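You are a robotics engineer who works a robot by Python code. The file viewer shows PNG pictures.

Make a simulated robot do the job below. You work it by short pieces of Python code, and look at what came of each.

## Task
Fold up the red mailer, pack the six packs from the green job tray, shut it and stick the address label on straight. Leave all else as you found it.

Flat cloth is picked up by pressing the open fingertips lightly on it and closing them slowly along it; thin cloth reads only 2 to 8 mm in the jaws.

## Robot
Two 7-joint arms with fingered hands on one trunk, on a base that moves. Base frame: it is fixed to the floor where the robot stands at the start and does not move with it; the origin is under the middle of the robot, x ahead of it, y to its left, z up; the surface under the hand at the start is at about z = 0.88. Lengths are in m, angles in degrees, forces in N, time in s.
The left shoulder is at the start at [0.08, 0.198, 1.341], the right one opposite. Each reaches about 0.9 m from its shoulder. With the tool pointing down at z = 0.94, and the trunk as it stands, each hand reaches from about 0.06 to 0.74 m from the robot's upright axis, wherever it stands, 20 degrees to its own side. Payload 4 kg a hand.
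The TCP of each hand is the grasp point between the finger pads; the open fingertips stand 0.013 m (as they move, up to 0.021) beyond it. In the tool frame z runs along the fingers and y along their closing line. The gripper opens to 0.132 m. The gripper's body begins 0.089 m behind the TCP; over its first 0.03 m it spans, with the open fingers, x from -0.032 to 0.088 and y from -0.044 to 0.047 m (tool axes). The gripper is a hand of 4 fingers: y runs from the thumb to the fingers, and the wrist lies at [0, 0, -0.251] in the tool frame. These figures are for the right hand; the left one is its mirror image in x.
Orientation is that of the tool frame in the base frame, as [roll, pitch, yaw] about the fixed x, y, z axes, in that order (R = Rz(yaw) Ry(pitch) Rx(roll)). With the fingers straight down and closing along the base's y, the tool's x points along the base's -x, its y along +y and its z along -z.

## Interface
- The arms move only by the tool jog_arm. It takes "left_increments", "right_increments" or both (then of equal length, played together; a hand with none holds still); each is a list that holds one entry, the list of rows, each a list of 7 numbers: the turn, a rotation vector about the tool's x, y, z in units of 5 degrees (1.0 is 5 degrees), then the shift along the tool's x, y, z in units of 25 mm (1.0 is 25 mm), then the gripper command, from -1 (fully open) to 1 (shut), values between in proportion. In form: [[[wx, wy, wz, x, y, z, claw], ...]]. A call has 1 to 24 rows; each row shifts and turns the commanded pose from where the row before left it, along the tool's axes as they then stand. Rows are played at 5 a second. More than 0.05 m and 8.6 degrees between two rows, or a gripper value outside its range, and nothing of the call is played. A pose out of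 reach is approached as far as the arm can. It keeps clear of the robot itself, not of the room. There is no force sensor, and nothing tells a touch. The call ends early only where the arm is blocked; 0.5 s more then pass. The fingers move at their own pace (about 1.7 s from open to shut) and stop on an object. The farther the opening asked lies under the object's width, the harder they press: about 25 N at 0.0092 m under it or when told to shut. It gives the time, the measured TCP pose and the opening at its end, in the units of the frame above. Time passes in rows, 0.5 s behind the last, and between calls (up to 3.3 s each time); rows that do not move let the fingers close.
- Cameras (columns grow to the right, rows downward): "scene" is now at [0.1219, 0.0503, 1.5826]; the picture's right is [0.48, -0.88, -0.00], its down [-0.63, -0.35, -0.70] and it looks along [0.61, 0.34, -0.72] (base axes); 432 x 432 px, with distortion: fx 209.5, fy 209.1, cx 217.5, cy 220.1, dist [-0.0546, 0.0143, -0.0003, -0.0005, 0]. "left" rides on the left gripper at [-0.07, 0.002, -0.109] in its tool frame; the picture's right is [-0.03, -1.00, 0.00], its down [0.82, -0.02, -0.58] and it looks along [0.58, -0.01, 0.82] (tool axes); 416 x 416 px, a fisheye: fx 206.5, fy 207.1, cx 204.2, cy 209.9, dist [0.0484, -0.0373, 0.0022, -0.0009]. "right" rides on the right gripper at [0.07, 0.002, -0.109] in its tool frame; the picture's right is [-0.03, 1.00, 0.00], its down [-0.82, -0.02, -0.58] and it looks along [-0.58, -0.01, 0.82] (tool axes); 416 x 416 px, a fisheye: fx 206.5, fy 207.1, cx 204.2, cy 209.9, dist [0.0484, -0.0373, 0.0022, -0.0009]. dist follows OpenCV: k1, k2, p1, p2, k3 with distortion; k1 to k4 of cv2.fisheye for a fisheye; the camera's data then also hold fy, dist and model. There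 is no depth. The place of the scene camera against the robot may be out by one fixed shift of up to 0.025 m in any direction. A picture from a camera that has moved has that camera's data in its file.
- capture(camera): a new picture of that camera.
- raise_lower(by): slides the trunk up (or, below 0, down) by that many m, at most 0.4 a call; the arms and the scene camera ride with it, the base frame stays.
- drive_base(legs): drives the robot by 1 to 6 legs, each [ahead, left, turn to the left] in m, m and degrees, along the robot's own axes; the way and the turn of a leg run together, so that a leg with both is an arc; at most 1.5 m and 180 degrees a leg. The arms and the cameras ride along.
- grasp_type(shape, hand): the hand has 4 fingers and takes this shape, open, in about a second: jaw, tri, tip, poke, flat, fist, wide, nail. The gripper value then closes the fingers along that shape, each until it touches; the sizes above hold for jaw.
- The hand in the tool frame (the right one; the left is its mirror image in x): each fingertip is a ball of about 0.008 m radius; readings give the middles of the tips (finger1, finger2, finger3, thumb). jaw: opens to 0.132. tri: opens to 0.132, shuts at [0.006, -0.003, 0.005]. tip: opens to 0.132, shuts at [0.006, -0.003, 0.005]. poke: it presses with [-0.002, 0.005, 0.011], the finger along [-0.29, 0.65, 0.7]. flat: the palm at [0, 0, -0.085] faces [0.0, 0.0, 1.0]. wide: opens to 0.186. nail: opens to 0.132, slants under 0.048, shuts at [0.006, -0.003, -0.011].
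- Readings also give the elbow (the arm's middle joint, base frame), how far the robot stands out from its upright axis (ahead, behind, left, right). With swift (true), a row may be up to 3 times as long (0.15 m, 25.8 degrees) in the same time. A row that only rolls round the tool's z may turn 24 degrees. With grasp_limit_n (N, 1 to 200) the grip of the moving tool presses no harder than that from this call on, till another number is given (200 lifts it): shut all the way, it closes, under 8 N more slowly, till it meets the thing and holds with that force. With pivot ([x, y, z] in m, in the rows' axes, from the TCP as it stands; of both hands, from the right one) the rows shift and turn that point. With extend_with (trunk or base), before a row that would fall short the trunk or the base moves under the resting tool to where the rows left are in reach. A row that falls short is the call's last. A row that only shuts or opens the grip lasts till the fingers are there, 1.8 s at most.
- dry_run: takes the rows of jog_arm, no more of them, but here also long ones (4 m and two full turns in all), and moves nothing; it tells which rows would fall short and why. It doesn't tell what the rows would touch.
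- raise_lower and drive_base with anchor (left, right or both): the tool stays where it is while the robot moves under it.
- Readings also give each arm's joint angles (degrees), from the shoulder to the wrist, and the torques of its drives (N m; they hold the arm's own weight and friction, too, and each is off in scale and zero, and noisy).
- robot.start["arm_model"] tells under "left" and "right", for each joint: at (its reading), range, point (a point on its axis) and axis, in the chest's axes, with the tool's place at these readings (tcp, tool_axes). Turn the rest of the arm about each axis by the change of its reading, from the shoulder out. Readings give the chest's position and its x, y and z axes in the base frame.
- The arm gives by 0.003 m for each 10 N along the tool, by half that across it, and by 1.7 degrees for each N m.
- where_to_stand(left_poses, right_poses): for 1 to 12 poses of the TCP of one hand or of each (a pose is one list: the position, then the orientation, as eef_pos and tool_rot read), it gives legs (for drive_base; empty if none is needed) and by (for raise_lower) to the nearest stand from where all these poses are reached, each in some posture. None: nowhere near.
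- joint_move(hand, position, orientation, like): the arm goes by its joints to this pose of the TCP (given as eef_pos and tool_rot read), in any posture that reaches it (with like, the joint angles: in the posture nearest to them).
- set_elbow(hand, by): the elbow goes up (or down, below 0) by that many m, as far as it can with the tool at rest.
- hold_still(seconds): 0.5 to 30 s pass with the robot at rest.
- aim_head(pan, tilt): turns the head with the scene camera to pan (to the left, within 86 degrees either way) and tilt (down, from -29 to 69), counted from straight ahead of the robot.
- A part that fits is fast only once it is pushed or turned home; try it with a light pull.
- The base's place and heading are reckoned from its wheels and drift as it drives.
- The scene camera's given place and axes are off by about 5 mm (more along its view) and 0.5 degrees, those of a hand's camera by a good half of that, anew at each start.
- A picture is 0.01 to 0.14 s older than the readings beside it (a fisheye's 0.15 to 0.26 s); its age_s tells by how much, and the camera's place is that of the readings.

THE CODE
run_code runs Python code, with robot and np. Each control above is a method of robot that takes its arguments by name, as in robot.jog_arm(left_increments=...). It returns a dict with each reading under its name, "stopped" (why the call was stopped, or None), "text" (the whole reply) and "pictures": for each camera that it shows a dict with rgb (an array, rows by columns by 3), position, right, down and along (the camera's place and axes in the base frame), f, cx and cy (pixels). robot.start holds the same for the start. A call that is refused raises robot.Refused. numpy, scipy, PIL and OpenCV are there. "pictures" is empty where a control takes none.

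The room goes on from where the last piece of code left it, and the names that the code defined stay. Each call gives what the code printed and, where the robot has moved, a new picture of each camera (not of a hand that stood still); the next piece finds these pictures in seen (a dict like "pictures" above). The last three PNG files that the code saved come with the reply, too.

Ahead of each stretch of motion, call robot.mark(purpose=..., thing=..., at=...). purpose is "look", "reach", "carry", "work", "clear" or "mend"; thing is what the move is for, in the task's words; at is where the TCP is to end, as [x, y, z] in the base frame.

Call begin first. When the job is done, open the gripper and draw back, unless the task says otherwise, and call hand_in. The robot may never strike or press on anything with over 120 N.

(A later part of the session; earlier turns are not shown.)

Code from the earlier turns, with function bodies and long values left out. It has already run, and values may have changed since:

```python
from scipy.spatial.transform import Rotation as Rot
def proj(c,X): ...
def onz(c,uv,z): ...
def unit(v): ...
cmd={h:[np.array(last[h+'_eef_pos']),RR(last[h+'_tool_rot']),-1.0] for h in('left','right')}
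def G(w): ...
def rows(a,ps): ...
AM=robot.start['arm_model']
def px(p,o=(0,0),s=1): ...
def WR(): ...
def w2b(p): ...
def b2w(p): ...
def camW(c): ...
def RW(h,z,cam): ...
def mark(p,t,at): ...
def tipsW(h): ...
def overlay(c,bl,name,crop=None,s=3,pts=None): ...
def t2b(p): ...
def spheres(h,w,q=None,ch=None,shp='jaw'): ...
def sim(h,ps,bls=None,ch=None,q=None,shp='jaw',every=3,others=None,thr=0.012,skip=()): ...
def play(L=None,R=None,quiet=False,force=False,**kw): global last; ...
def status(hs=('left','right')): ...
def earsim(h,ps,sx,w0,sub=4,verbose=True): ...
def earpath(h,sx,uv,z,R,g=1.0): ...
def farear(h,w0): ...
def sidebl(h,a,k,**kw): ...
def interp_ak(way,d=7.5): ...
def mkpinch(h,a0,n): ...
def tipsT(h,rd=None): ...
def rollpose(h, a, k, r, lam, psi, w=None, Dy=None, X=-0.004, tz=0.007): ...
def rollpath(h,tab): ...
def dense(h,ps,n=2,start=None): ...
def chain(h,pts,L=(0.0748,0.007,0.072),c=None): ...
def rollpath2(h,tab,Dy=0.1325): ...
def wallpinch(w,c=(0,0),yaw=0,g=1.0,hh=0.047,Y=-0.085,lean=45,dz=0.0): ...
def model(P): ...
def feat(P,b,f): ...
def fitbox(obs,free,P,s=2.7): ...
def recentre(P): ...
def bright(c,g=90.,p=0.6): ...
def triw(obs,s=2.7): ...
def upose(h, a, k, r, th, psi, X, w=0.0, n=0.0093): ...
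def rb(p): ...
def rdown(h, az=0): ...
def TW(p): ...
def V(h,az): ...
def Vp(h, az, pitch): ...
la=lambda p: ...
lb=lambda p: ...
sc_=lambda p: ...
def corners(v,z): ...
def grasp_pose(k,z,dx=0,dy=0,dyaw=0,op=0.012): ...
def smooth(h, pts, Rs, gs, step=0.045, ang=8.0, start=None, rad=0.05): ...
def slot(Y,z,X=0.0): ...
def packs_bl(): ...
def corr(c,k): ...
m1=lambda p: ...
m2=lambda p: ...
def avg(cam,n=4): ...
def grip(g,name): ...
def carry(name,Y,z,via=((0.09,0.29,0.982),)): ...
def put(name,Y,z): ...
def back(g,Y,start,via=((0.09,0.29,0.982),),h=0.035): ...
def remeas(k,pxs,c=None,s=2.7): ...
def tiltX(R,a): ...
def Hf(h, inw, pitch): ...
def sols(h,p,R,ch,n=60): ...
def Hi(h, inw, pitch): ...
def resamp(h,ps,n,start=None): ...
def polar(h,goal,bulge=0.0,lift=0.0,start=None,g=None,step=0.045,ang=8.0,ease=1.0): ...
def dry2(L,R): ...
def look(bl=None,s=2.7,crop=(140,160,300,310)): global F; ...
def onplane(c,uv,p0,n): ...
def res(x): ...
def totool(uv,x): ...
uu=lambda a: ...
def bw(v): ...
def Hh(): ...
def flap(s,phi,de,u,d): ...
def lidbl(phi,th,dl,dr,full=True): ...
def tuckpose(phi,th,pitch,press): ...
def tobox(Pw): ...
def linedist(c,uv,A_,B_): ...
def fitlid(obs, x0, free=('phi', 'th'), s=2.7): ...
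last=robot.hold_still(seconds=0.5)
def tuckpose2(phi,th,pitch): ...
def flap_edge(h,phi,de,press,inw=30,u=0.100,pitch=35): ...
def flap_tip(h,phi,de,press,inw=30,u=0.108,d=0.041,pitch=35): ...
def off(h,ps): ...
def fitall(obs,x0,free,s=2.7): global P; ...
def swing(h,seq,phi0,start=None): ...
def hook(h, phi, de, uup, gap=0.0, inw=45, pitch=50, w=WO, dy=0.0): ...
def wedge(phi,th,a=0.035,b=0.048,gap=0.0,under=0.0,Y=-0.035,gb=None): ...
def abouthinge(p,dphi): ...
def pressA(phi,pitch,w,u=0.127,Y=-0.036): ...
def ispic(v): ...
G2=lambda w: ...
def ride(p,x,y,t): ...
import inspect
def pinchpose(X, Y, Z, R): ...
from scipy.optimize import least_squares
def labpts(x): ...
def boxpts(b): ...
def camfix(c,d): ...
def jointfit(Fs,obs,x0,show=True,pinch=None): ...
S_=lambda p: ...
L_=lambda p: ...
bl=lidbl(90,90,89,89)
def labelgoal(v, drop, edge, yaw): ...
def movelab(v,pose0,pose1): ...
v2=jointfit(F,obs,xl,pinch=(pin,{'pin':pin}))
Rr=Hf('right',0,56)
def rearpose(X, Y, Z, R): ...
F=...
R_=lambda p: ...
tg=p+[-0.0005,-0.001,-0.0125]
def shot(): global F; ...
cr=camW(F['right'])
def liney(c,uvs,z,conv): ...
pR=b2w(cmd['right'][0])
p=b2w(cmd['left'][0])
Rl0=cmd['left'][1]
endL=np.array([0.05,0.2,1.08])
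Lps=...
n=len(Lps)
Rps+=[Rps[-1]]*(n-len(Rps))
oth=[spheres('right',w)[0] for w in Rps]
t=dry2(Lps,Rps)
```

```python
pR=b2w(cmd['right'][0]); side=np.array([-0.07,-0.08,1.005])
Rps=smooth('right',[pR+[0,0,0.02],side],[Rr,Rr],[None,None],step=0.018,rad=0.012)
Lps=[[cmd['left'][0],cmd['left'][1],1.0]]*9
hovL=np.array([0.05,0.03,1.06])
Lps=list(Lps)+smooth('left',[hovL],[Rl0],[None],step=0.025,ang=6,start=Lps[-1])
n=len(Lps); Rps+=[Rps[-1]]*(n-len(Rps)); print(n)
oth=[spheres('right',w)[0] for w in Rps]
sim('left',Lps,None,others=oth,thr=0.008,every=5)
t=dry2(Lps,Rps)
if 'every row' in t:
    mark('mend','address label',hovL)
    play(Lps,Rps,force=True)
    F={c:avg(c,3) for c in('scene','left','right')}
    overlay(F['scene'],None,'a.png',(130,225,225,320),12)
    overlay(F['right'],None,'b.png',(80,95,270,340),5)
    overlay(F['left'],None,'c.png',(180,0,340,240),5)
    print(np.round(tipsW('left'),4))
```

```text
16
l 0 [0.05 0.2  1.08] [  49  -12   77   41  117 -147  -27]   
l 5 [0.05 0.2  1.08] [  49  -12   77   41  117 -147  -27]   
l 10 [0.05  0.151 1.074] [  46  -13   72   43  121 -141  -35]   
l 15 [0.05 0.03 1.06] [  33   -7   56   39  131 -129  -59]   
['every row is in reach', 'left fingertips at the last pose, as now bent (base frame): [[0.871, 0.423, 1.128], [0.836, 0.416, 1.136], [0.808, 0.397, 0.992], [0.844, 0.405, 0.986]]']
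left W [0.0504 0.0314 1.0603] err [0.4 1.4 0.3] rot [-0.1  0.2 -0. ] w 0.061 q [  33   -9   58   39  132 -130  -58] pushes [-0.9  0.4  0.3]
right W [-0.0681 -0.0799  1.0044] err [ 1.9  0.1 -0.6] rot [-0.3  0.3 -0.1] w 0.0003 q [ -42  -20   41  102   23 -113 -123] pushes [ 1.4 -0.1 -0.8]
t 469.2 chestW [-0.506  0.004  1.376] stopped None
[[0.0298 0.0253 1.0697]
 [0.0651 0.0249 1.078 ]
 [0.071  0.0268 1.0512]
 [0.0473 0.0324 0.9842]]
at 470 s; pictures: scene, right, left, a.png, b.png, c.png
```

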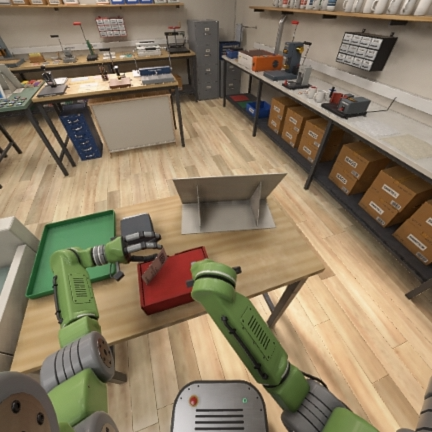

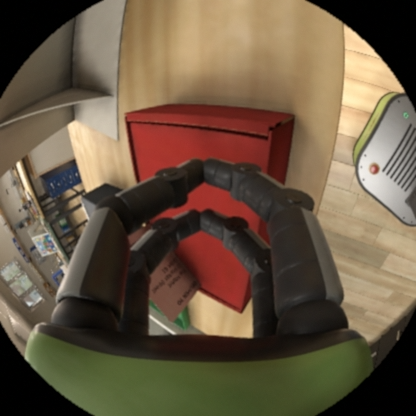

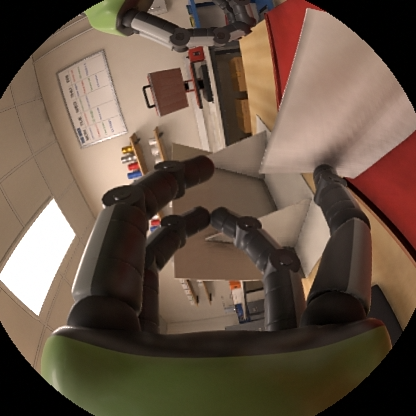

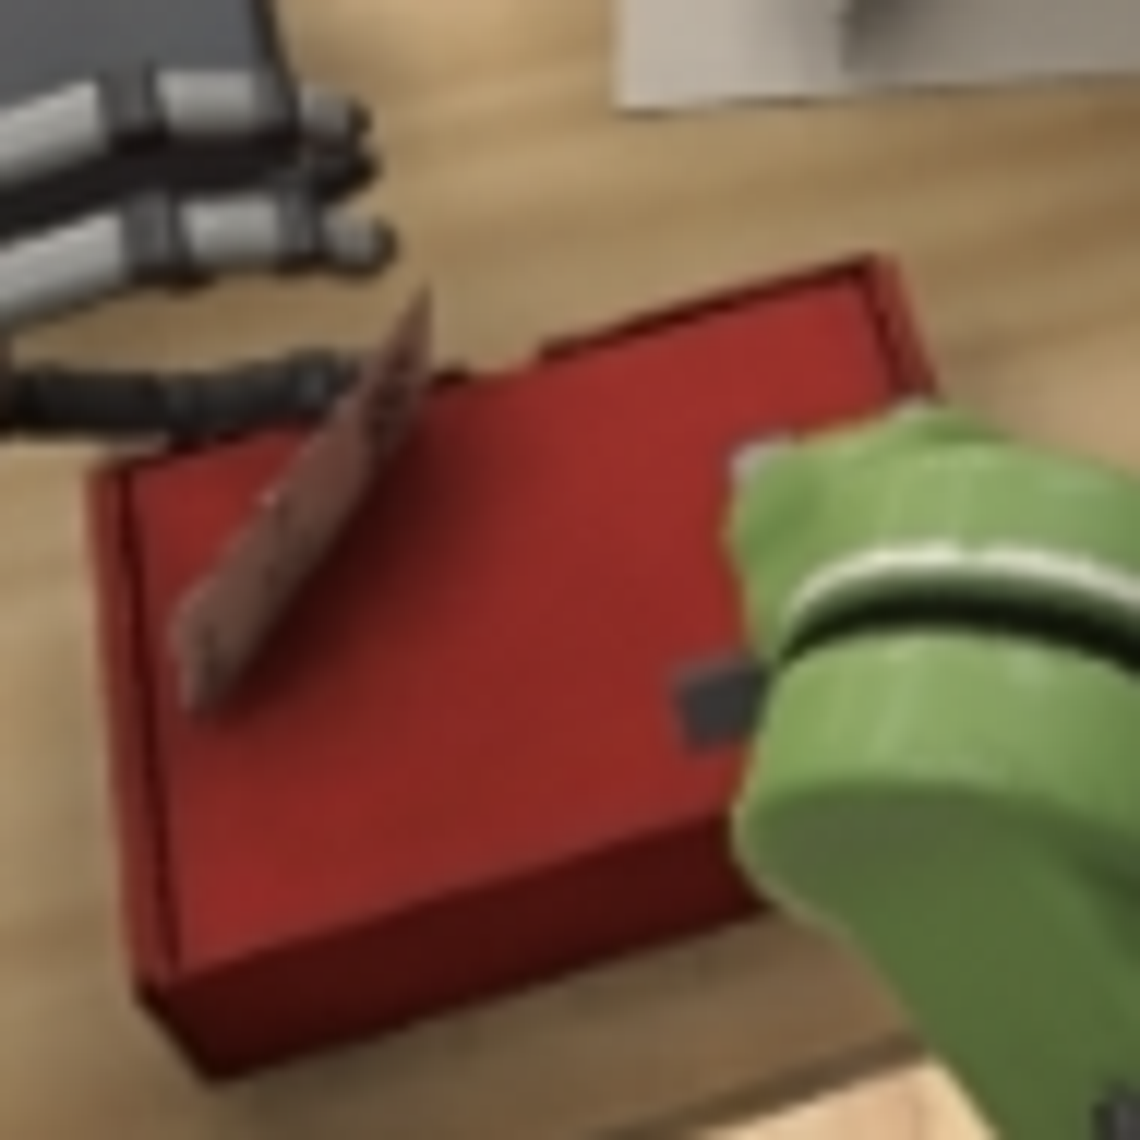

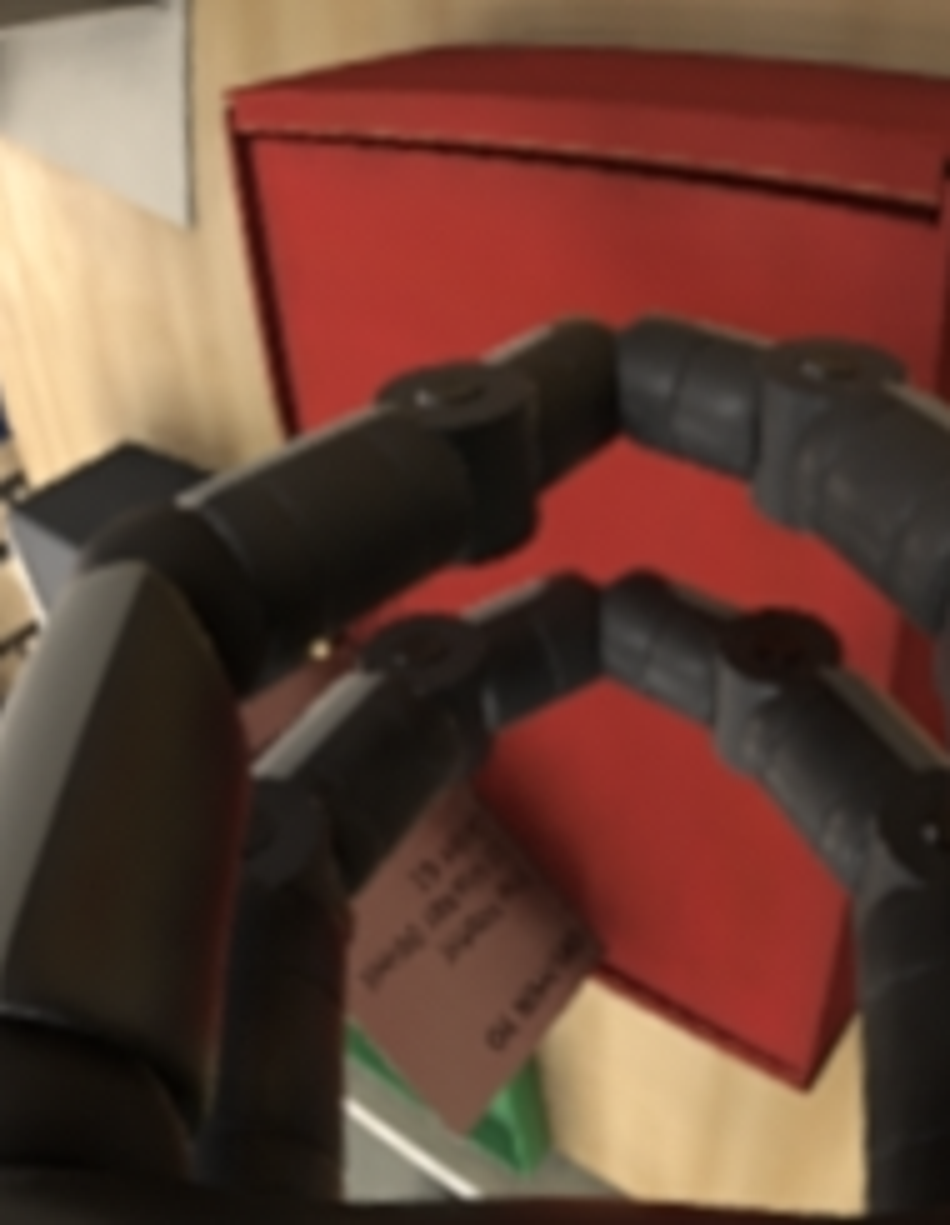

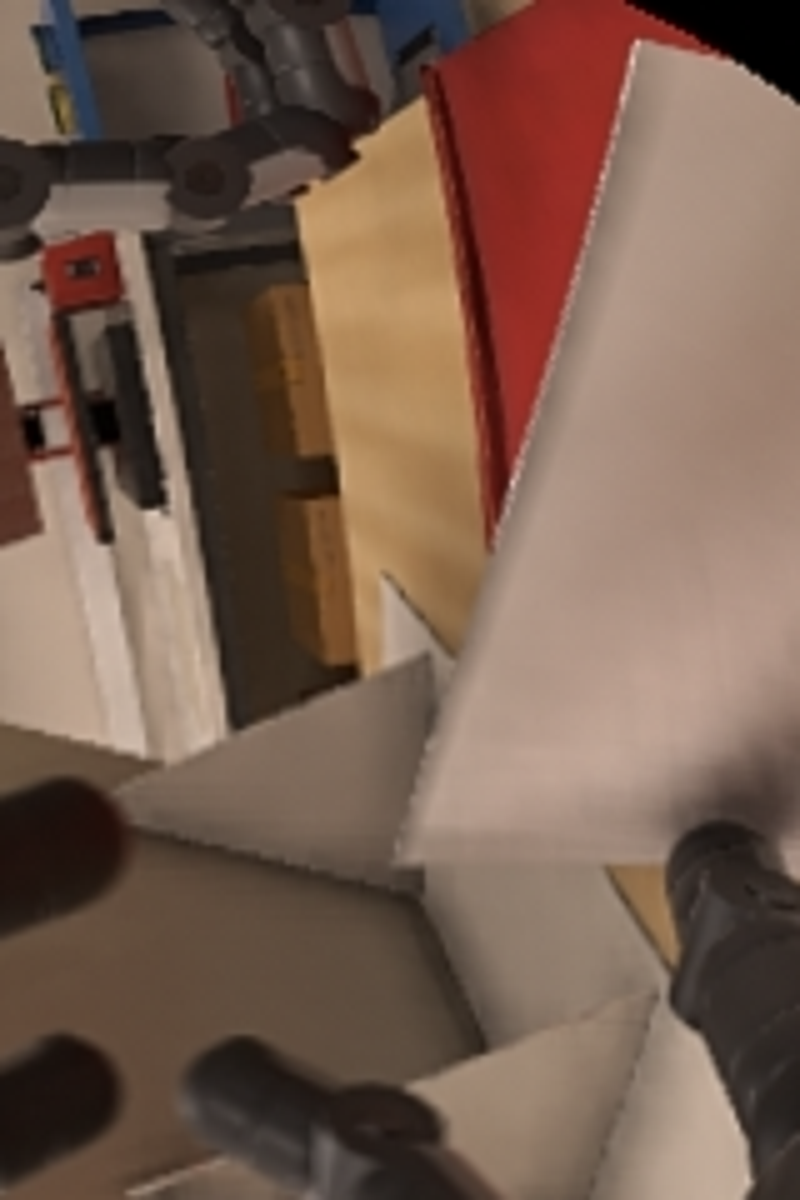

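```python
Fm=dict(F)
last_=robot.capture(camera='left')
print([l for l in last_['text'].split('\n') if 'left' in l][:8])
overlay(bright(F['left']) if False else F['left'],bl,'a.png',None,2.8)
overlay(F['scene'],None,'b.png',(125,230,195,300),16)
overlay(F['right'],None,'c.png',(110,200,220,335),9)
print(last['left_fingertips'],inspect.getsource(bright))
```

```text
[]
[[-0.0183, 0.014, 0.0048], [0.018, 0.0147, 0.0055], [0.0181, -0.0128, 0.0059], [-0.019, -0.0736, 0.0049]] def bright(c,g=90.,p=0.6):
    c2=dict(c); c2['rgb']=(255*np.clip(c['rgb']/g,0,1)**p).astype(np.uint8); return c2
at 470 s; pictures: a.png, b.png, c.png
```

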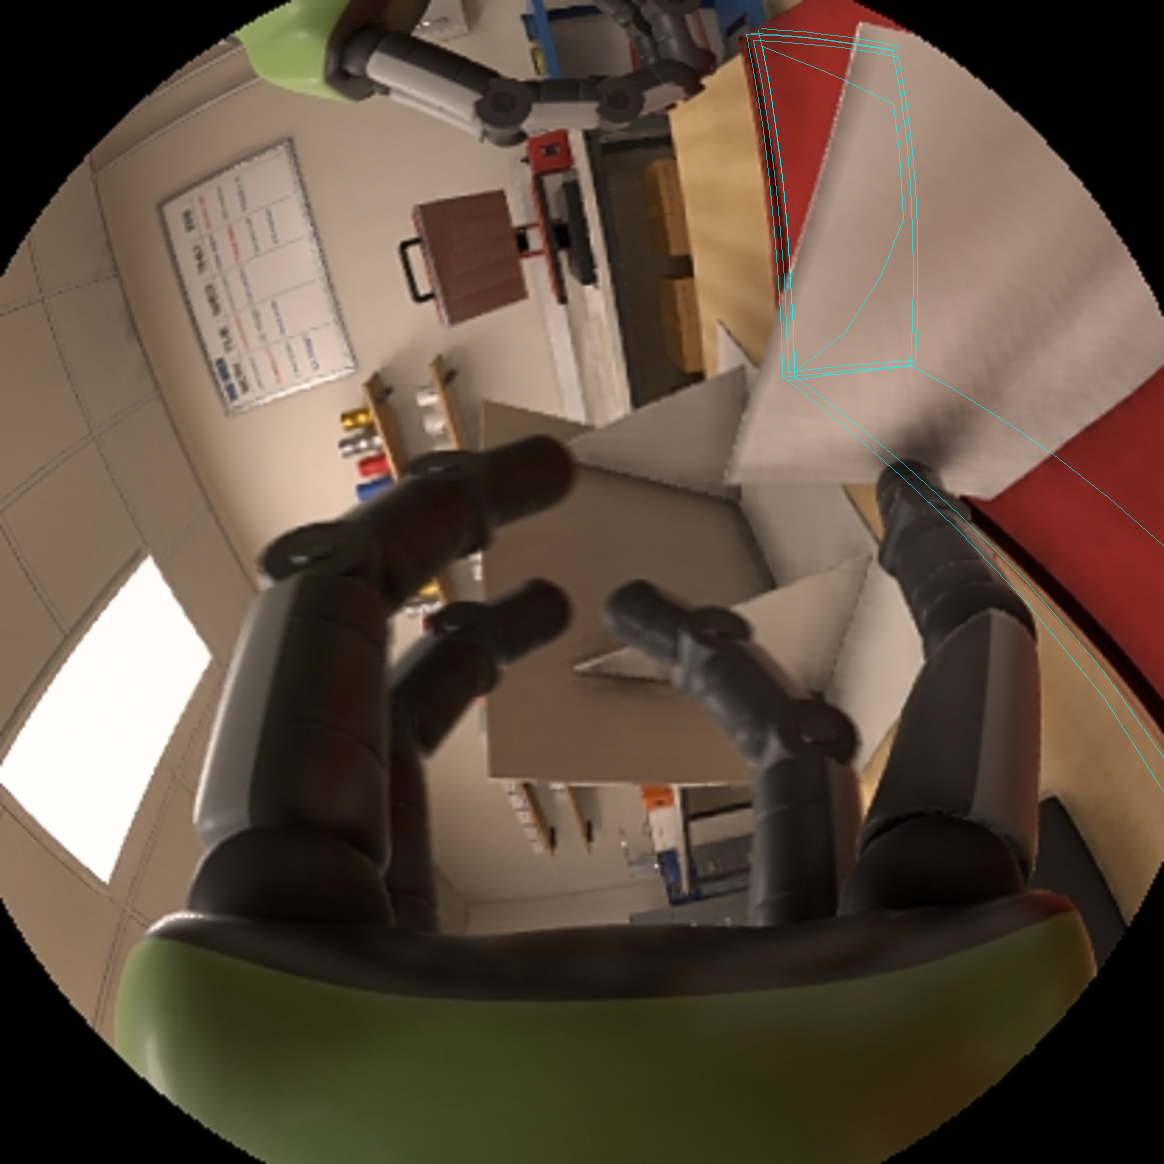

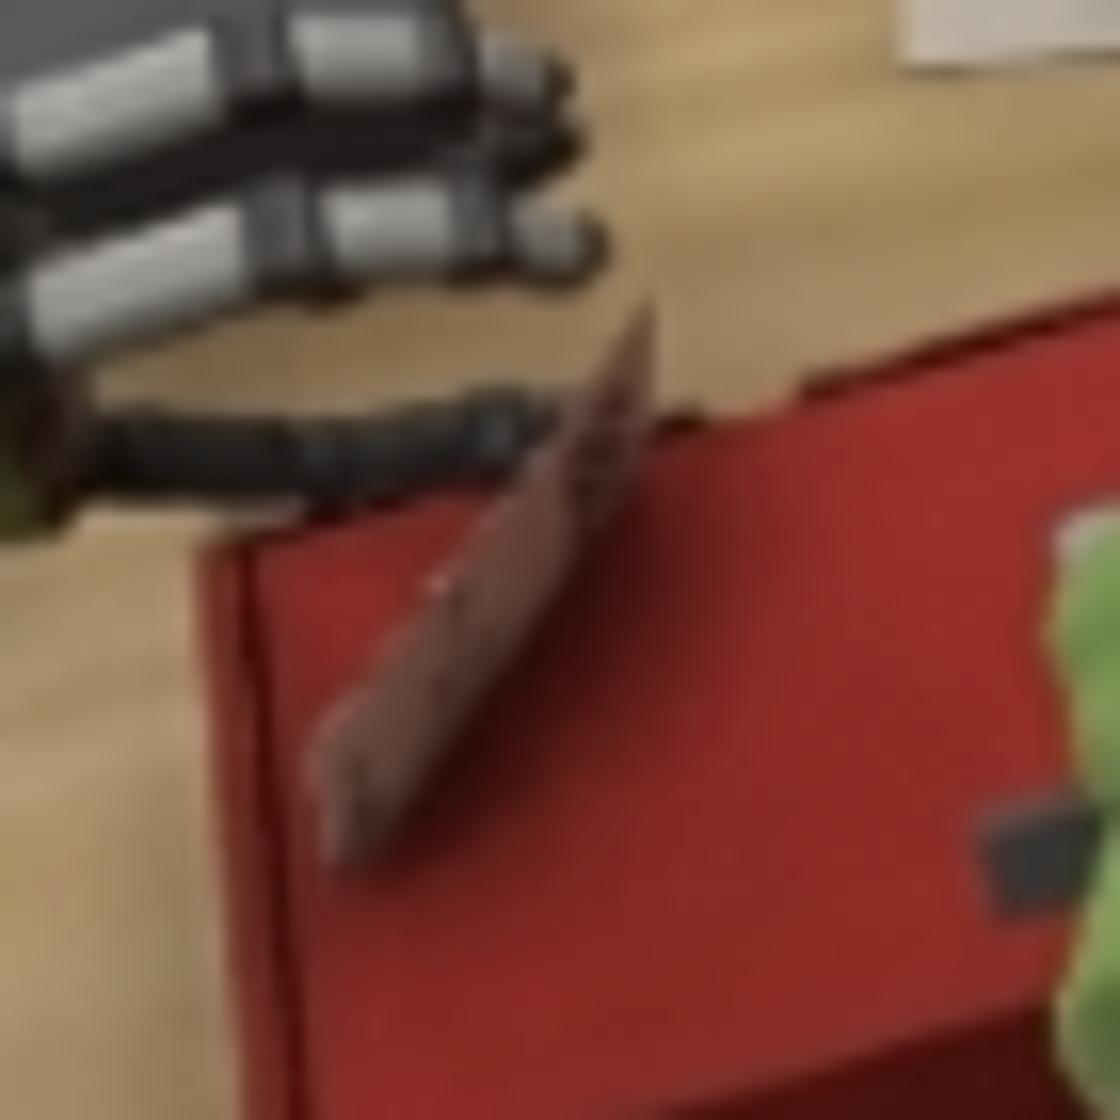

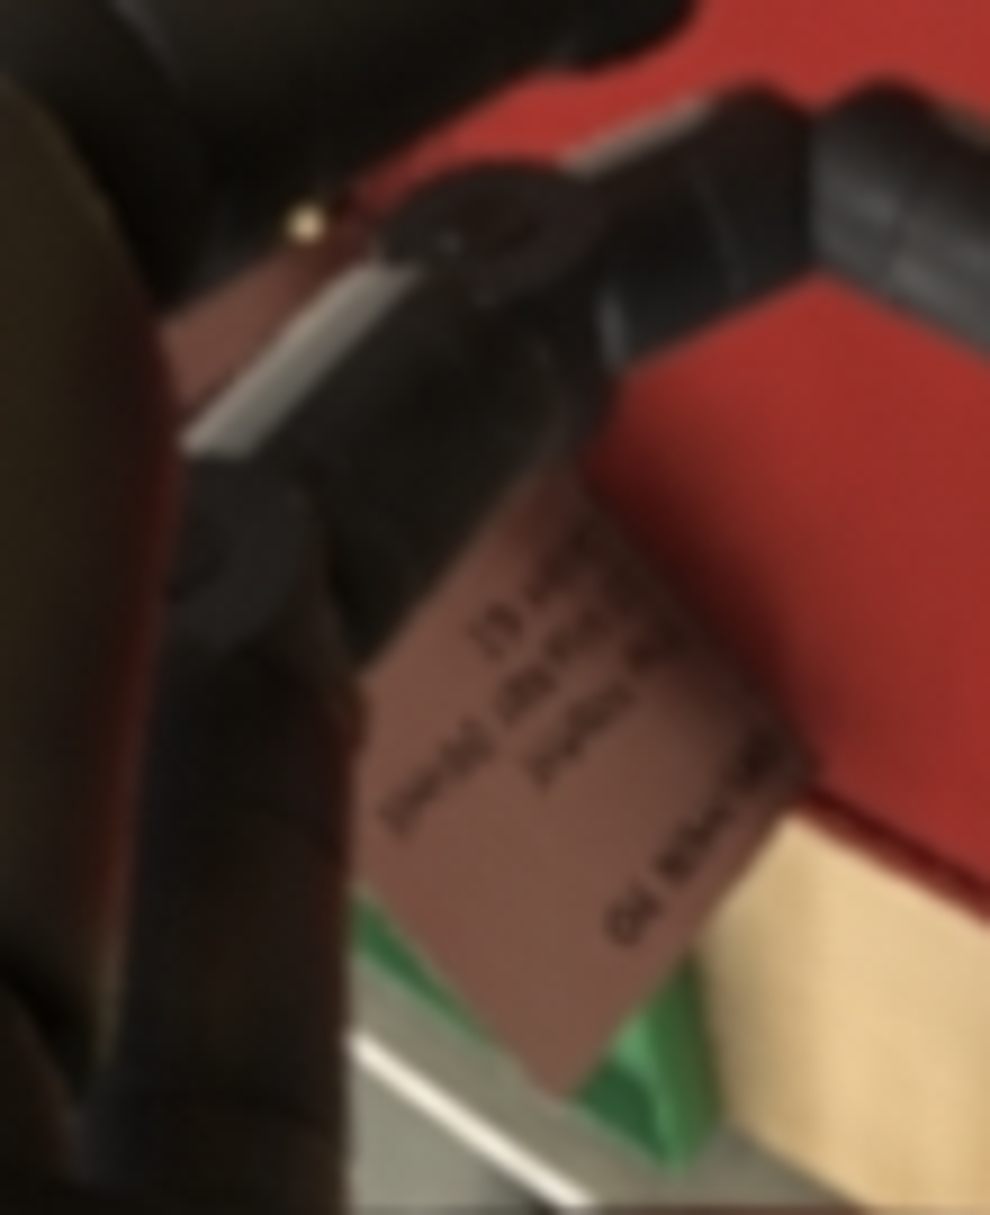

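```python
S_=lambda p:px(p,(125,230),16); R_=lambda p:px(p,(110,200),9); L_=lambda p:px(p,(0,0),2.8)
CF={'scene':v2[16:22],'right':v2[22:28],'left':v2[28:34]}
def lab3(x):
    R=Rot.from_rotvec(x[3:6]); a=0.038; w=0.0768; t1,t2=x[6],x[6]+x[7]
    c=[np.zeros(3),np.array([-a,0,0])]; c.append(c[-1]+a*np.array([-np.cos(t1),0,-np.sin(t1)])); c.append(c[-1]+a*np.array([-np.cos(t2),0,-np.sin(t2)]))
    return {n+s:x[:3]+R.apply(p+[0,sg*w/2,0]) for n,p in zip('BHGT',c) for s,sg in(('L',-1),('R',1))}
def fit3(Fs,obs,x0,extra=None):
    cams={k:camfix(camW(Fs[k]),CF[k]) for k in obs}
    def res(x):
        Q=lab3(x); r=[]
        for k in obs:
            for n,uv,sg in obs[k]:
                if isinstance(n,tuple):
                    U=proj(cams[k],np.concatenate([Q[a]+(Q[b]-Q[a])*np.linspace(0,1,80,endpoint=False)[:,None] for a,b in zip(n[:-1],n[1:])])); j=np.argmin(np.linalg.norm(U-uv,axis=1)); j=min(max(j,1),len(U)-2); t=unit(U[j+1]-U[j-1]); e=uv-U[j]; r.append((e[0]*t[1]-e[1]*t[0])/sg)
                else: r+=list((proj(cams[k],Q[n][None])[0]-uv)/sg)
        r+=[x[6]/0.5,x[7]/0.5]
        if extra: r+=extra(x,Q)
        return np.array(r)
    s=least_squares(res,x0,x_scale=0.01); x=s.x; Q=lab3(x); print('cost',round(s.cost,1),np.round(s.fun,1)); print('hinges',np.round(np.degrees(x[6:8]),1))
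    for k in Q: print(k,np.round(Q[k],4),end='; ')
    ax=unit(Q['TR']-Q['TL']); u=unit(Q['GL']-Q['TL']); print('\naxis',np.round(ax,3),'end dir',np.round(u,3),'face',np.round(np.cross(u,ax),3))
    return x
LE=('BL','HL','GL','TL'); RE=('BR','HR','GR','TR')
obs={'scene':[('BR',S_((650,297)),.7),('TR',S_((308,755)),.7),('TL',S_((340,872)),.7),(LE,S_((540,620)),.7),(RE,S_((440,585)),.7)],
'right':[('TL',R_((815,770)),.7),('TR',R_((560,1105)),.7),(LE,R_((580,470)),.7),(RE,R_((360,890)),.7)],
'left':[('BR',L_((727,483)),1),('TR',L_((859,23)),1),('BL',L_((990,499)),1),(LE,L_((1160,372)),1),(RE,L_((790,280)),1)]}
x0=np.r_[0.055,0.02,0.99,(Rot.from_euler('z',-28,degrees=True)*Rot.from_euler('x',100,degrees=True)).as_rotvec(),0,0]
x3=fit3(F,obs,x0); th=tipsW('left')[3]; print('thumb in label frame',np.round(Rot.from_rotvec(x3[3:6]).inv().apply(th-x3[:3]),4))
print(np.round(AM['right']['rg']))
```

```text
cost 10.4 [-0.   0.3  0.3 -0.5 -0.6  2.3  0.4 -0.2  1.7 -0.2  0.1  0.8 -0.9 -1.3
 -2.   0.4  0.   0.8  0.6 -0.4  1.3 -1.  -0.1  0.2]
hinges [-2.5  4.3]
BL [0.0576 0.0268 0.9499]; BR [0.0484 0.0124 1.0248]; HL [0.0293 0.0521 0.9513]; HR [0.0201 0.0377 1.0262]; GL [-0.0001  0.0762  0.9524]; GR [-0.0093  0.0618  1.0272]; TL [-0.0276  0.1024  0.954 ]; TR [-0.0368  0.088   1.0289]; 
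axis [-0.12  -0.188  0.975] end dir [ 0.724 -0.689 -0.044] face [-0.68  -0.7   -0.219]
thumb in label frame [-0.0126 -0.0048 -0.0048]
[[-107.  107.]
 [ -66.  124.]
 [ -26.   95.]
 [   2.  147.]
 [-164.  164.]
 [-164.  164.]
 [-172.  172.]]
at 470 s; pictures: none, as the robot has not moved
```

```python
def turnL(x,dyaw,Tmid):
    # left pose that turns the label about the vertical by dyaw and puts its free edge's middle at Tmid
    Q=lab3(x); e=(Q['TL']+Q['TR'])/2; D=Rot.from_euler('z',dyaw,degrees=True); p,R=cmd['left'][:2]
    xn=x.copy(); xn[:3]=Tmid+D.apply(x[:3]-e); xn[3:6]=(D*Rot.from_rotvec(x[3:6])).as_rotvec()
    return Tmid+D.apply(b2w(p)-e),WR()*D*WR().inv()*R,xn
def gripR(x,depth=0.013,off=0.0):
    Q=lab3(x); e=(Q['TL']+Q['TR'])/2; ax=unit(Q['TR']-Q['TL']); u=unit(Q['GL']-Q['TL']); R=RW('right',u,ax)
    return e+u*(depth-0.005)+np.cross(u,ax)*off,R,u
def spheresL(w):
    S,N=spheres('left',[w[0],w[1],G(0.011)]); S2,N2=spheres('left',[w[0],w[1],-1.0]); k=[i for i in range(40) if i%4==1]
    return np.r_[S,S2[k]]
for dyaw,T in[(42,(-0.05,0.0,1.04)),(42,(-0.02,-0.02,1.04)),(50,(-0.03,-0.02,1.04)),(35,(-0.02,0.0,1.04))]:
    pl,Rl,xn=turnL(x3,dyaw,np.array(T)); print('==',dyaw,T,np.round(pl,3))
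    p=b2w(cmd['left'][0])
    Lps=smooth('left',[p+[0,0,0.03],pl],[cmd['left'][1],Rl],[None,None],step=0.015,ang=4,rad=0.015)
    QL=sim('left',Lps,None,every=100)
    pg,Rgr,u=gripR(xn)
    Rps=smooth('right',[pg-u*0.05,pg],[Rgr,Rgr],[G2(0.03),None],step=0.03,rad=0.02)
    SL=np.r_[spheresL(Lps[-1]),spheres('left',Lps[-1],QL[-1])[0][40:]]
    QR=sim('right',Rps,bl,others=[SL],every=4,thr=0.02)
    lay=smooth('right',[(-0.058,0.008,1.03),(-0.058,0.008,0.997),(-0.064,0.008,0.975)],[Hi('right',0,8),Hi('right',0,10),Hi('right',0,38)],[1.0,None,None],start=Rps[-1],rad=0.003)
    sim('right',lay,None,q=QR[-1],every=4)
```

```text
== 42 (-0.05, 0.0, 1.04) [0.055 0.007 1.109]
l 0 [0.05  0.03  1.074] [  33   -9   59   40  132 -130  -56]   
l 8 [0.053 0.015 1.102] [ 30 -40  69  68 109 -89 -67]  COLUMN 0.013 
l 9 [0.053 0.013 1.104] [ 29 -43  69  72 106 -83 -69]  COLUMN 0.004 
l 10 [0.054 0.011 1.105] [ 27 -47  70  75 102 -76 -70]  COLUMN 0.000 
l 11 [0.054 0.009 1.107] [ 25 -50  70  78  99 -68 -72]  COLUMN 0.000 
l 12 [0.055 0.007 1.109] [ 22 -53  70  81  95 -61 -73]  COLUMN 0.000 
r 0 [-0.072 -0.073  1.008] [ -47  -20   39  104   15 -109 -127]   
r 4 [-0.079 -0.047  1.02 ] [ -62  -22   31  106  -17  -95 -141]   
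r 8 [-0.086 -0.02   1.032] [ -71  -23   24  103  -46  -78 -152]   
r 11 [-0.072  0.001  1.041] [ -70  -22   20   99  -65  -63 -161]   dist-OTHER 11
r 12 [-0.042 -0.     1.04 ] [ -65  -19   20   96  -65  -58 -163]   mid-OTHER 5
r 0 [-0.043  0.     1.039] [ -65  -19   21   95  -65  -57 -171]   
r 4 [-0.048  0.003  1.036] [ -65  -53   95   32  -85  -56 -172]   
r 5 [-0.049  0.003  1.035] [ -65  -52   95   27  -90  -57 -172] SHORT 0.004 2.9  
r 6 [-0.05   0.004  1.035] [ -65  -50   95   22  -95  -59 -172] SHORT 0.009 5.8  
r 7 [-0.051  0.005  1.034] [ -65  -48   95   17  -99  -61 -172] SHORT 0.014 8.6  
r 8 [-0.052  0.005  1.033] [ -64  -44   95   10 -103  -64 -172] SHORT 0.019 11.4  
r 9 [-0.054  0.006  1.033] [ -64  -41   95    2 -107  -67 -172] SHORT 0.024 14.0  
r 10 [-0.055  0.006  1.032] [ -61  -42   95    2 -116  -65 -172] SHORT 0.027 17.2  
r 11 [-0.056  0.007  1.031] [ -56  -44   95    2 -127  -62 -172] SHORT 0.032 20.3  
r 12 [-0.057  0.007  1.03 ] [ -52  -45   95    2 -138  -59 -172] SHORT 0.037 23.1  
r 13 [-0.058  0.008  1.011] [ -49  -46   95    2 -145  -54 -172] SHORT 0.037 23.7  
r 14 [-0.059  0.008  0.993] [ -48  -46   95    2 -149  -47 -172] SHORT 0.042 24.7  
r 15 [-0.061  0.008  0.987] [ -47  -45   95    2 -152  -40 -172] SHORT 0.053 26.8  
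r 16 [-0.062  0.008  0.981] [ -45  -43   95    2 -157  -31 -172] SHORT 0.068 28.1  
r 17 [-0.064  0.008  0.975] [ -43  -40   95    2 -164  -17 -172] SHORT 0.086 27.8  
== 42 (-0.02, -0.02, 1.04) [ 0.085 -0.013  1.109]
l 0 [0.05  0.03  1.074] [  33   -9   59   40  132 -130  -56]   
l 9 [ 0.076 -0.002  1.104] [ 25 -39  68  68 104 -78 -69]  COLUMN 0.014 
l 10 [ 0.079 -0.006  1.105] [ 23 -41  69  71 100 -71 -71]  COLUMN 0.006 
l 11 [ 0.082 -0.01   1.107] [ 21 -44  69  73  95 -64 -71]  COLUMN 0.000 
l 12 [ 0.085 -0.013  1.109] [ 18 -47  70  75  91 -56 -72]  COLUMN 0.000 
r 0 [-0.069 -0.075  1.008] [ -46  -20   39  104   15 -109 -128]   
r 4 [-0.067 -0.055  1.02 ] [ -60  -21   30  106  -17  -92 -144]   
r 8 [-0.064 -0.034  1.033] [ -66  -22   23  103  -46  -72 -157]   
r 11 [-0.042 -0.019  1.041] [ -62  -20   19   99  -65  -55 -165]   dist-OTHER 11
r 12 [-0.012 -0.02   1.04 ] [ -58  -17   19   95  -65  -50 -167]   mid-OTHER 5
r 0 [-0.015 -0.018  1.039] [ -59  -24   32   87  -68  -50 -172]   
r 4 [-0.029 -0.01   1.036] [ -61  -52   95   31  -88  -51 -172]   
r 5 [-0.032 -0.008  1.035] [ -61  -51   95   27  -93  -53 -172] SHORT 0.004 2.8  
r 6 [-0.036 -0.006  1.035] [ -61  -49   95   22  -98  -55 -172] SHORT 0.008 5.6  
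r 7 [-0.039 -0.004  1.034] [ -61  -48   95   17 -103  -57 -172] SHORT 0.013 8.4  
r 8 [-0.042 -0.002  1.033] [ -61  -45   95   11 -107  -60 -172] SHORT 0.018 11.1  
r 9 [-0.046  0.     1.033] [ -62  -40   95    2 -109  -65 -172] SHORT 0.024 13.7  
r 10 [-0.049  0.002  1.032] [ -59  -42   95    2 -118  -63 -172] SHORT 0.027 16.9  
r 11 [-0.052  0.005  1.031] [ -56  -44   95    2 -128  -61 -172] SHORT 0.032 20.0  
r 12 [-0.056  0.007  1.03 ] [ -52  -45   95    2 -138  -58 -172] SHORT 0.037 23.0  
r 13 [-0.058  0.008  1.011] [ -49  -46   95    2 -145  -54 -172] SHORT 0.037 23.7  
r 14 [-0.059  0.008  0.993] [ -48  -46   95    2 -149  -47 -172] SHORT 0.042 24.7  
r 15 [-0.061  0.008  0.987] [ -47  -45   95    2 -152  -40 -172] SHORT 0.053 26.8  
r 16 [-0.062  0.008  0.981] [ -45  -43   95    2 -157  -31 -172] SHORT 0.068 28.1  
r 17 [-0.064  0.008  0.975] [ -43  -40   95    2 -164  -17 -172] SHORT 0.086 27.8  
== 50 (-0.03, -0.02, 1.04) [0.073 0.001 1.109]
l 0 [0.05  0.03  1.074] [  33   -9   59   40  132 -130  -56]   
l 9 [0.064 0.012 1.102] [ 28 -41  69  70 105 -81 -69]  COLUMN 0.009 
l 10 [0.066 0.01  1.103] [ 26 -44  69  73 102 -74 -71]  COLUMN 0.001 
l 11 [0.068 0.007 1.104] [ 24 -47  69  75  98 -67 -72]  COLUMN 0.000 
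l 12 [0.069 0.005 1.106] [ 21 -50  70  78  94 -60 -73]  COLUMN 0.000 
l 13 [0.071 0.003 1.107] [ 18 -53  70  80  89 -52 -73]  COLUMN 0.000 
l 14 [0.073 0.001 1.109] [ 15 -55  71  81  84 -43 -73]  COLUMN 0.000 
r 0 [-0.07  -0.076  1.008] [ -46  -21   39  105   16 -108 -128]   
r 4 [-0.071 -0.059  1.019] [ -57  -23   30  109  -14  -89 -146]   
r 8 [-0.071 -0.042  1.03 ] [ -62  -26   22  109  -41  -65 -161]   
r 12 [-0.05  -0.022  1.041] [ -57  -26   20  103  -66  -40 -172]   dist-OTHER 11
r 13 [-0.022 -0.019  1.04 ] [ -54  -28   30   92  -68  -36 -172]   mid-OTHER 5
r 0 [-0.025 -0.017  1.039] [ -55  -38   50   78  -74  -36 -172]   
r 4 [-0.035 -0.009  1.036] [ -58  -57   95   36  -95  -42 -172] SHORT 0.002 1.4  
r 5 [-0.038 -0.007  1.035] [ -58  -56   95   33 -100  -44 -172] SHORT 0.006 4.0  
r 6 [-0.04  -0.005  1.035] [ -58  -55   95   29 -105  -45 -172] SHORT 0.009 6.6  
r 7 [-0.043 -0.003  1.034] [ -58  -54   95   25 -111  -47 -172] SHORT 0.014 9.3  
r 8 [-0.046 -0.001  1.033] [ -57  -53   95   21 -117  -49 -172] SHORT 0.018 12.1  
r 9 [-0.048  0.001  1.033] [ -55  -52   95   18 -124  -49 -172] SHORT 0.022 14.8  
r 10 [-0.051  0.003  1.032] [ -49  -57   95   25 -139  -39 -172] SHORT 0.025 17.7  
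r 11 [-0.054  0.005  1.031] [ -43  -64   95   37 -158  -23 -172] SHORT 0.028 20.0  
r 12 [-0.056  0.007  1.03 ] [ -42  -65   95   38 -164  -23 -172] SHORT 0.030 22.1  
r 13 [-0.058  0.008  1.01 ] [ -43  -61   95   30 -164  -28 -172] SHORT 0.031 23.1  
r 14 [-0.059  0.008  0.993] [ -43  -62   95   31 -164  -22 -172] SHORT 0.031 23.8  
r 15 [-0.061  0.008  0.987] [ -43  -63   95   34 -164  -14 -172] SHORT 0.031 25.6  
r 16 [-0.062  0.008  0.981] [ -42  -64   95   37 -164   -5 -172] SHORT 0.031 27.6  
r 17 [-0.064  0.008  0.975] [ -42  -64   95   40 -164    3 -172] SHORT 0.031 29.9  
== 35 (-0.02, 0.0, 1.04) [ 0.085 -0.006  1.109]
l 0 [0.05  0.03  1.074] [  33   -9   59   40  132 -130  -56]   
l 10 [ 0.085 -0.006  1.109] [ 23 -41  69  70  99 -70 -70]  COLUMN 0.008 
r 0 [-0.069 -0.073  1.008] [ -47  -20   39  103   15 -110 -126]   
r 4 [-0.066 -0.044  1.02 ] [ -62  -18   31  102  -17  -99 -139]   
r 8 [-0.064 -0.015  1.033] [ -70  -17   25   96  -46  -84 -150]   
r 11 [-0.041  0.003  1.041] [ -68  -14   21   90  -63  -71 -157]   dist-OTHER 11
r 12 [-0.012 -0.001  1.04 ] [ -64  -11   21   87  -65  -65 -159]   mid-OTHER 5
r 0 [-0.015 -0.001  1.039] [ -64  -12   21   87  -65  -64 -167]   
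r 4 [-0.029  0.002  1.036] [ -65  -44   88   31  -82  -61 -172]   
r 5 [-0.032  0.003  1.035] [ -65  -45   95   20  -87  -62 -172] SHORT 0.002 1.3  
r 6 [-0.036  0.003  1.035] [ -65  -43   95   15  -91  -64 -172] SHORT 0.007 4.2  
r 7 [-0.039  0.004  1.034] [ -65  -41   95    9  -95  -66 -172] SHORT 0.012 7.1  
r 8 [-0.042  0.005  1.033] [ -65  -38   95    2  -99  -69 -172] SHORT 0.017 9.9  
r 9 [-0.046  0.006  1.033] [ -63  -40   95    2 -107  -67 -172] SHORT 0.020 13.4  
r 10 [-0.049  0.006  1.032] [ -60  -42   95    2 -116  -64 -172] SHORT 0.025 16.8  
r 11 [-0.052  0.007  1.031] [ -56  -43   95    2 -127  -61 -172] SHORT 0.030 20.1  
r 12 [-0.056  0.008  1.03 ] [ -52  -45   95    2 -137  -59 -172] SHORT 0.036 23.0  
r 13 [-0.058  0.008  1.012] [ -49  -46   95    2 -145  -54 -172] SHORT 0.037 23.8  
r 14 [-0.059  0.008  0.993] [ -48  -46   95    2 -149  -47 -172] SHORT 0.042 24.7  
r 15 [-0.061  0.008  0.987] [ -47  -45   95    2 -152  -40 -172] SHORT 0.053 26.7  
r 16 [-0.062  0.008  0.981] [ -45  -43   95    2 -157  -31 -172] SHORT 0.068 28.1  
r 17 [-0.064  0.008  0.975] [ -43  -40   95    2 -164  -17 -172] SHORT 0.086 27.8
at 470 s; pictures: none, as the robot has not moved
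```

```python
def gripR(x,depth=0.013,off=0.0):
    Q=lab3(x); e=(Q['TL']+Q['TR'])/2; ax=unit(Q['TR']-Q['TL']); u=unit(Q['GL']-Q['TL']); R=RW('right',u,-ax)
    return e+u*(depth-0.005)+np.cross(u,ax)*off,R,u
for dyaw,T in[(28,(-0.03,0.01,1.025)),(32,(-0.03,0.0,1.025)),(24,(-0.035,0.02,1.025))]:
    pl,Rl,xn=turnL(x3,dyaw,np.array(T)); print('==',dyaw,T,np.round(pl,3))
    p=b2w(cmd['left'][0])
    Lps=smooth('left',[p+[0,0,0.02],pl],[cmd['left'][1],Rl],[None,None],step=0.015,ang=4,rad=0.015)
    QL=sim('left',Lps,None,every=100)
    pg,Rgr,u=gripR(xn)
    Rps=smooth('right',[pg-u*0.05,pg],[Rgr,Rgr],[G2(0.03),None],step=0.03,rad=0.02)
    SL=np.r_[spheresL(Lps[-1]),spheres('left',Lps[-1],QL[-1])[0][40:]]
    QR=sim('right',Rps,bl,others=[SL],every=4,thr=0.02)
    lay=smooth('right',[(-0.058,0.008,1.03),(-0.058,0.008,0.997),(-0.064,0.008,0.975)],[Hf('right',0,8),Hf('right',0,10),Hf('right',0,38)],[1.0,None,None],start=Rps[-1],rad=0.003)
    sim('right',lay,None,q=QR[-1],every=4)
print(robot.dry_run(left_increments=[rows(cmd['left'],Lps)])['text'])
```

```text
== 28 (-0.03, 0.01, 1.025) [ 0.073 -0.009  1.094]
l 0 [0.05  0.03  1.074] [  33   -9   59   40  132 -130  -57]   
l 8 [ 0.073 -0.009  1.094] [ 25 -36  67  66 105 -81 -70]   
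r 0 [-0.07  -0.074  1.006] [ -42  -22   39  105   21 -106 -120]   
r 4 [-0.07  -0.049  1.012] [-48 -28  31 113   3 -77 -98]   
r 8 [-0.07  -0.024  1.017] [-60 -26  21 111 -30 -62 -52]   
r 12 [-0.07   0.001  1.022] [-71 -14  12 101 -56 -74   3]   
r 14 [-0.068  0.013  1.025] [-75  -6   9  93 -60 -85  27]   wrist-OTHER 12
r 15 [-0.05   0.016  1.026] [-73  -2   8  89 -61 -85  31]   wrist-OTHER 9
r 16 [-0.022  0.008  1.025] [-69   0   8  87 -63 -79  29]   cam-front 13 | cam-lid 13 | cam-tuck 13 | mid-OTHER 5
r 0 [-0.025  0.008  1.025] [-69  -2   8  88 -64 -78  21]   
r 4 [-0.035  0.008  1.027] [-68  -8  11  91 -67 -70 -11]   
r 8 [-0.045  0.008  1.028] [-67 -14  15  95 -65 -63 -47]   
r 12 [-0.056  0.008  1.03 ] [-67 -20  21  98 -57 -60 -86]   
r 16 [-0.062  0.008  0.981] [ -63  -21   30   97  -22  -75 -109]   
r 17 [-0.064  0.008  0.975] [ -61  -20   33   96  -11  -83 -113]   
== 32 (-0.03, 0.0, 1.025) [ 0.074 -0.012  1.094]
l 0 [0.05  0.03  1.074] [  33   -9   59   40  132 -130  -57]   
l 9 [ 0.074 -0.012  1.094] [ 23 -40  67  69 102 -74 -72]  COLUMN 0.010 
r 0 [-0.07  -0.075  1.006] [ -42  -22   40  105   21 -106 -120]   
r 4 [-0.07  -0.053  1.012] [ -46  -28   31  113    6  -77 -101]   
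r 8 [-0.071 -0.031  1.017] [-56 -27  21 113 -26 -58 -58]   
r 12 [-0.071 -0.009  1.022] [-69 -17  12 105 -56 -67  -1]   
r 15 [-0.05   0.004  1.026] [-71  -6   8  94 -63 -77  27]   dist-OTHER 11
r 16 [-0.022 -0.002  1.025] [-67  -4   7  92 -64 -72  25]   cam-front 16 | cam-lid 16 | cam-tuck 16 | mid-OTHER 5
r 0 [-0.025 -0.001  1.025] [-67  -5   8  92 -65 -70  17]   
r 4 [-0.035  0.002  1.027] [-67 -10  10  95 -66 -65 -15]   
r 8 [-0.045  0.005  1.028] [-66 -15  14  97 -64 -61 -50]   
r 12 [-0.056  0.007  1.03 ] [-67 -20  20  99 -57 -60 -87]   
r 16 [-0.062  0.008  0.981] [ -63  -20   29   98  -22  -75 -110]   
r 17 [-0.064  0.008  0.975] [ -61  -19   32   97  -11  -83 -113]   
== 24 (-0.035, 0.02, 1.025) [ 0.067 -0.006  1.094]
l 0 [0.05  0.03  1.074] [  33   -9   59   40  132 -130  -57]   
l 7 [ 0.067 -0.006  1.094] [ 27 -34  67  64 109 -88 -69]   
r 0 [-0.07  -0.073  1.006] [ -43  -22   39  105   20 -105 -119]   
r 4 [-0.071 -0.045  1.012] [-50 -27  30 112   0 -77 -94]   
r 8 [-0.073 -0.017  1.017] [-63 -24  21 109 -34 -66 -46]   
r 12 [-0.074  0.011  1.022] [-74 -11  12  97 -55 -81   7]   wrist-OTHER 16
r 13 [-0.074  0.018  1.024] [-76  -7  11  93 -57 -87  19]   wrist-OTHER 2
r 14 [-0.072  0.025  1.025] [-77  -2   9  88 -58 -93  31]   wrist-OTHER -9
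r 15 [-0.055  0.027  1.026] [-76   2   8  84 -59 -93  35]   wrist-OTHER -10
r 16 [-0.027  0.017  1.025] [-71   3   8  83 -61 -87  33]   cam-front 14 | cam-lid 15 | cam-tuck 15 | wrist-OTHER 2
r 0 [-0.03   0.017  1.025] [-71   2   8  83 -62 -85  26]   
r 4 [-0.038  0.014  1.027] [-70  -5  11  88 -67 -76  -7]   
r 8 [-0.047  0.011  1.028] [-69 -13  15  93 -66 -66 -45]   
r 12 [-0.056  0.009  1.03 ] [-67 -20  22  97 -58 -61 -85]   
r 16 [-0.062  0.008  0.981] [ -63  -22   31   96  -22  -75 -109]   
r 17 [-0.064  0.008  0.975] [ -61  -21   34   95  -11  -83 -113]   
every row is in reach
left fingertips at the last pose, as now bent (base frame): [[0.83, 0.446, 1.086], [0.801, 0.43, 1.103], [0.8, 0.428, 1.092], [0.821, 0.443, 1.038]]
at 470 s; pictures: scene, left
```

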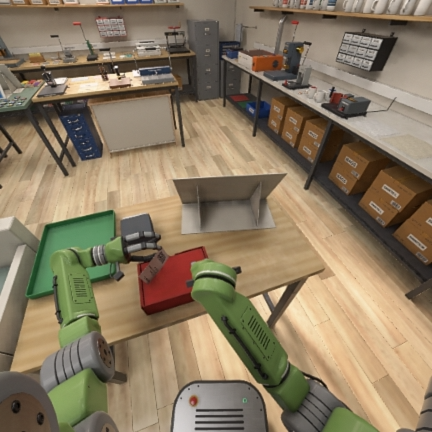

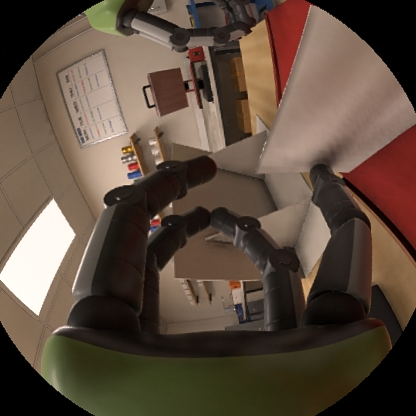

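```python
last=robot.hold_still(seconds=0.5)
status(); print(last['left_fingertips'])
F={c:avg(c,2) for c in('scene','left','right')}
overlay(F['left'],None,'a.png',None,2.8)
overlay(F['scene'],None,'b.png',(125,230,195,300),12)
```

```text
left W [0.0504 0.0315 1.0603] err [0.4 1.5 0.3] rot [-0.   0.2 -0. ] w 0.0234 q [  33   -9   58   39  132 -130  -58] pushes [0.3 0.4 0. ]
right W [-0.0681 -0.0799  1.0043] err [ 1.9  0.1 -0.7] rot [-0.3  0.3 -0.1] w 0.0003 q [ -42  -20   41  102   23 -113 -123] pushes [-0.6 -0.4  0.7]
t 470.5 chestW [-0.506  0.004  1.376] stopped None
[[-0.0177, -0.0126, -0.0015], [0.0178, 0.0059, 0.0068], [0.0183, -0.0047, 0.0074], [-0.0189, -0.037, 0.0052]]
at 471 s; pictures: scene, left, a.png, b.png
```

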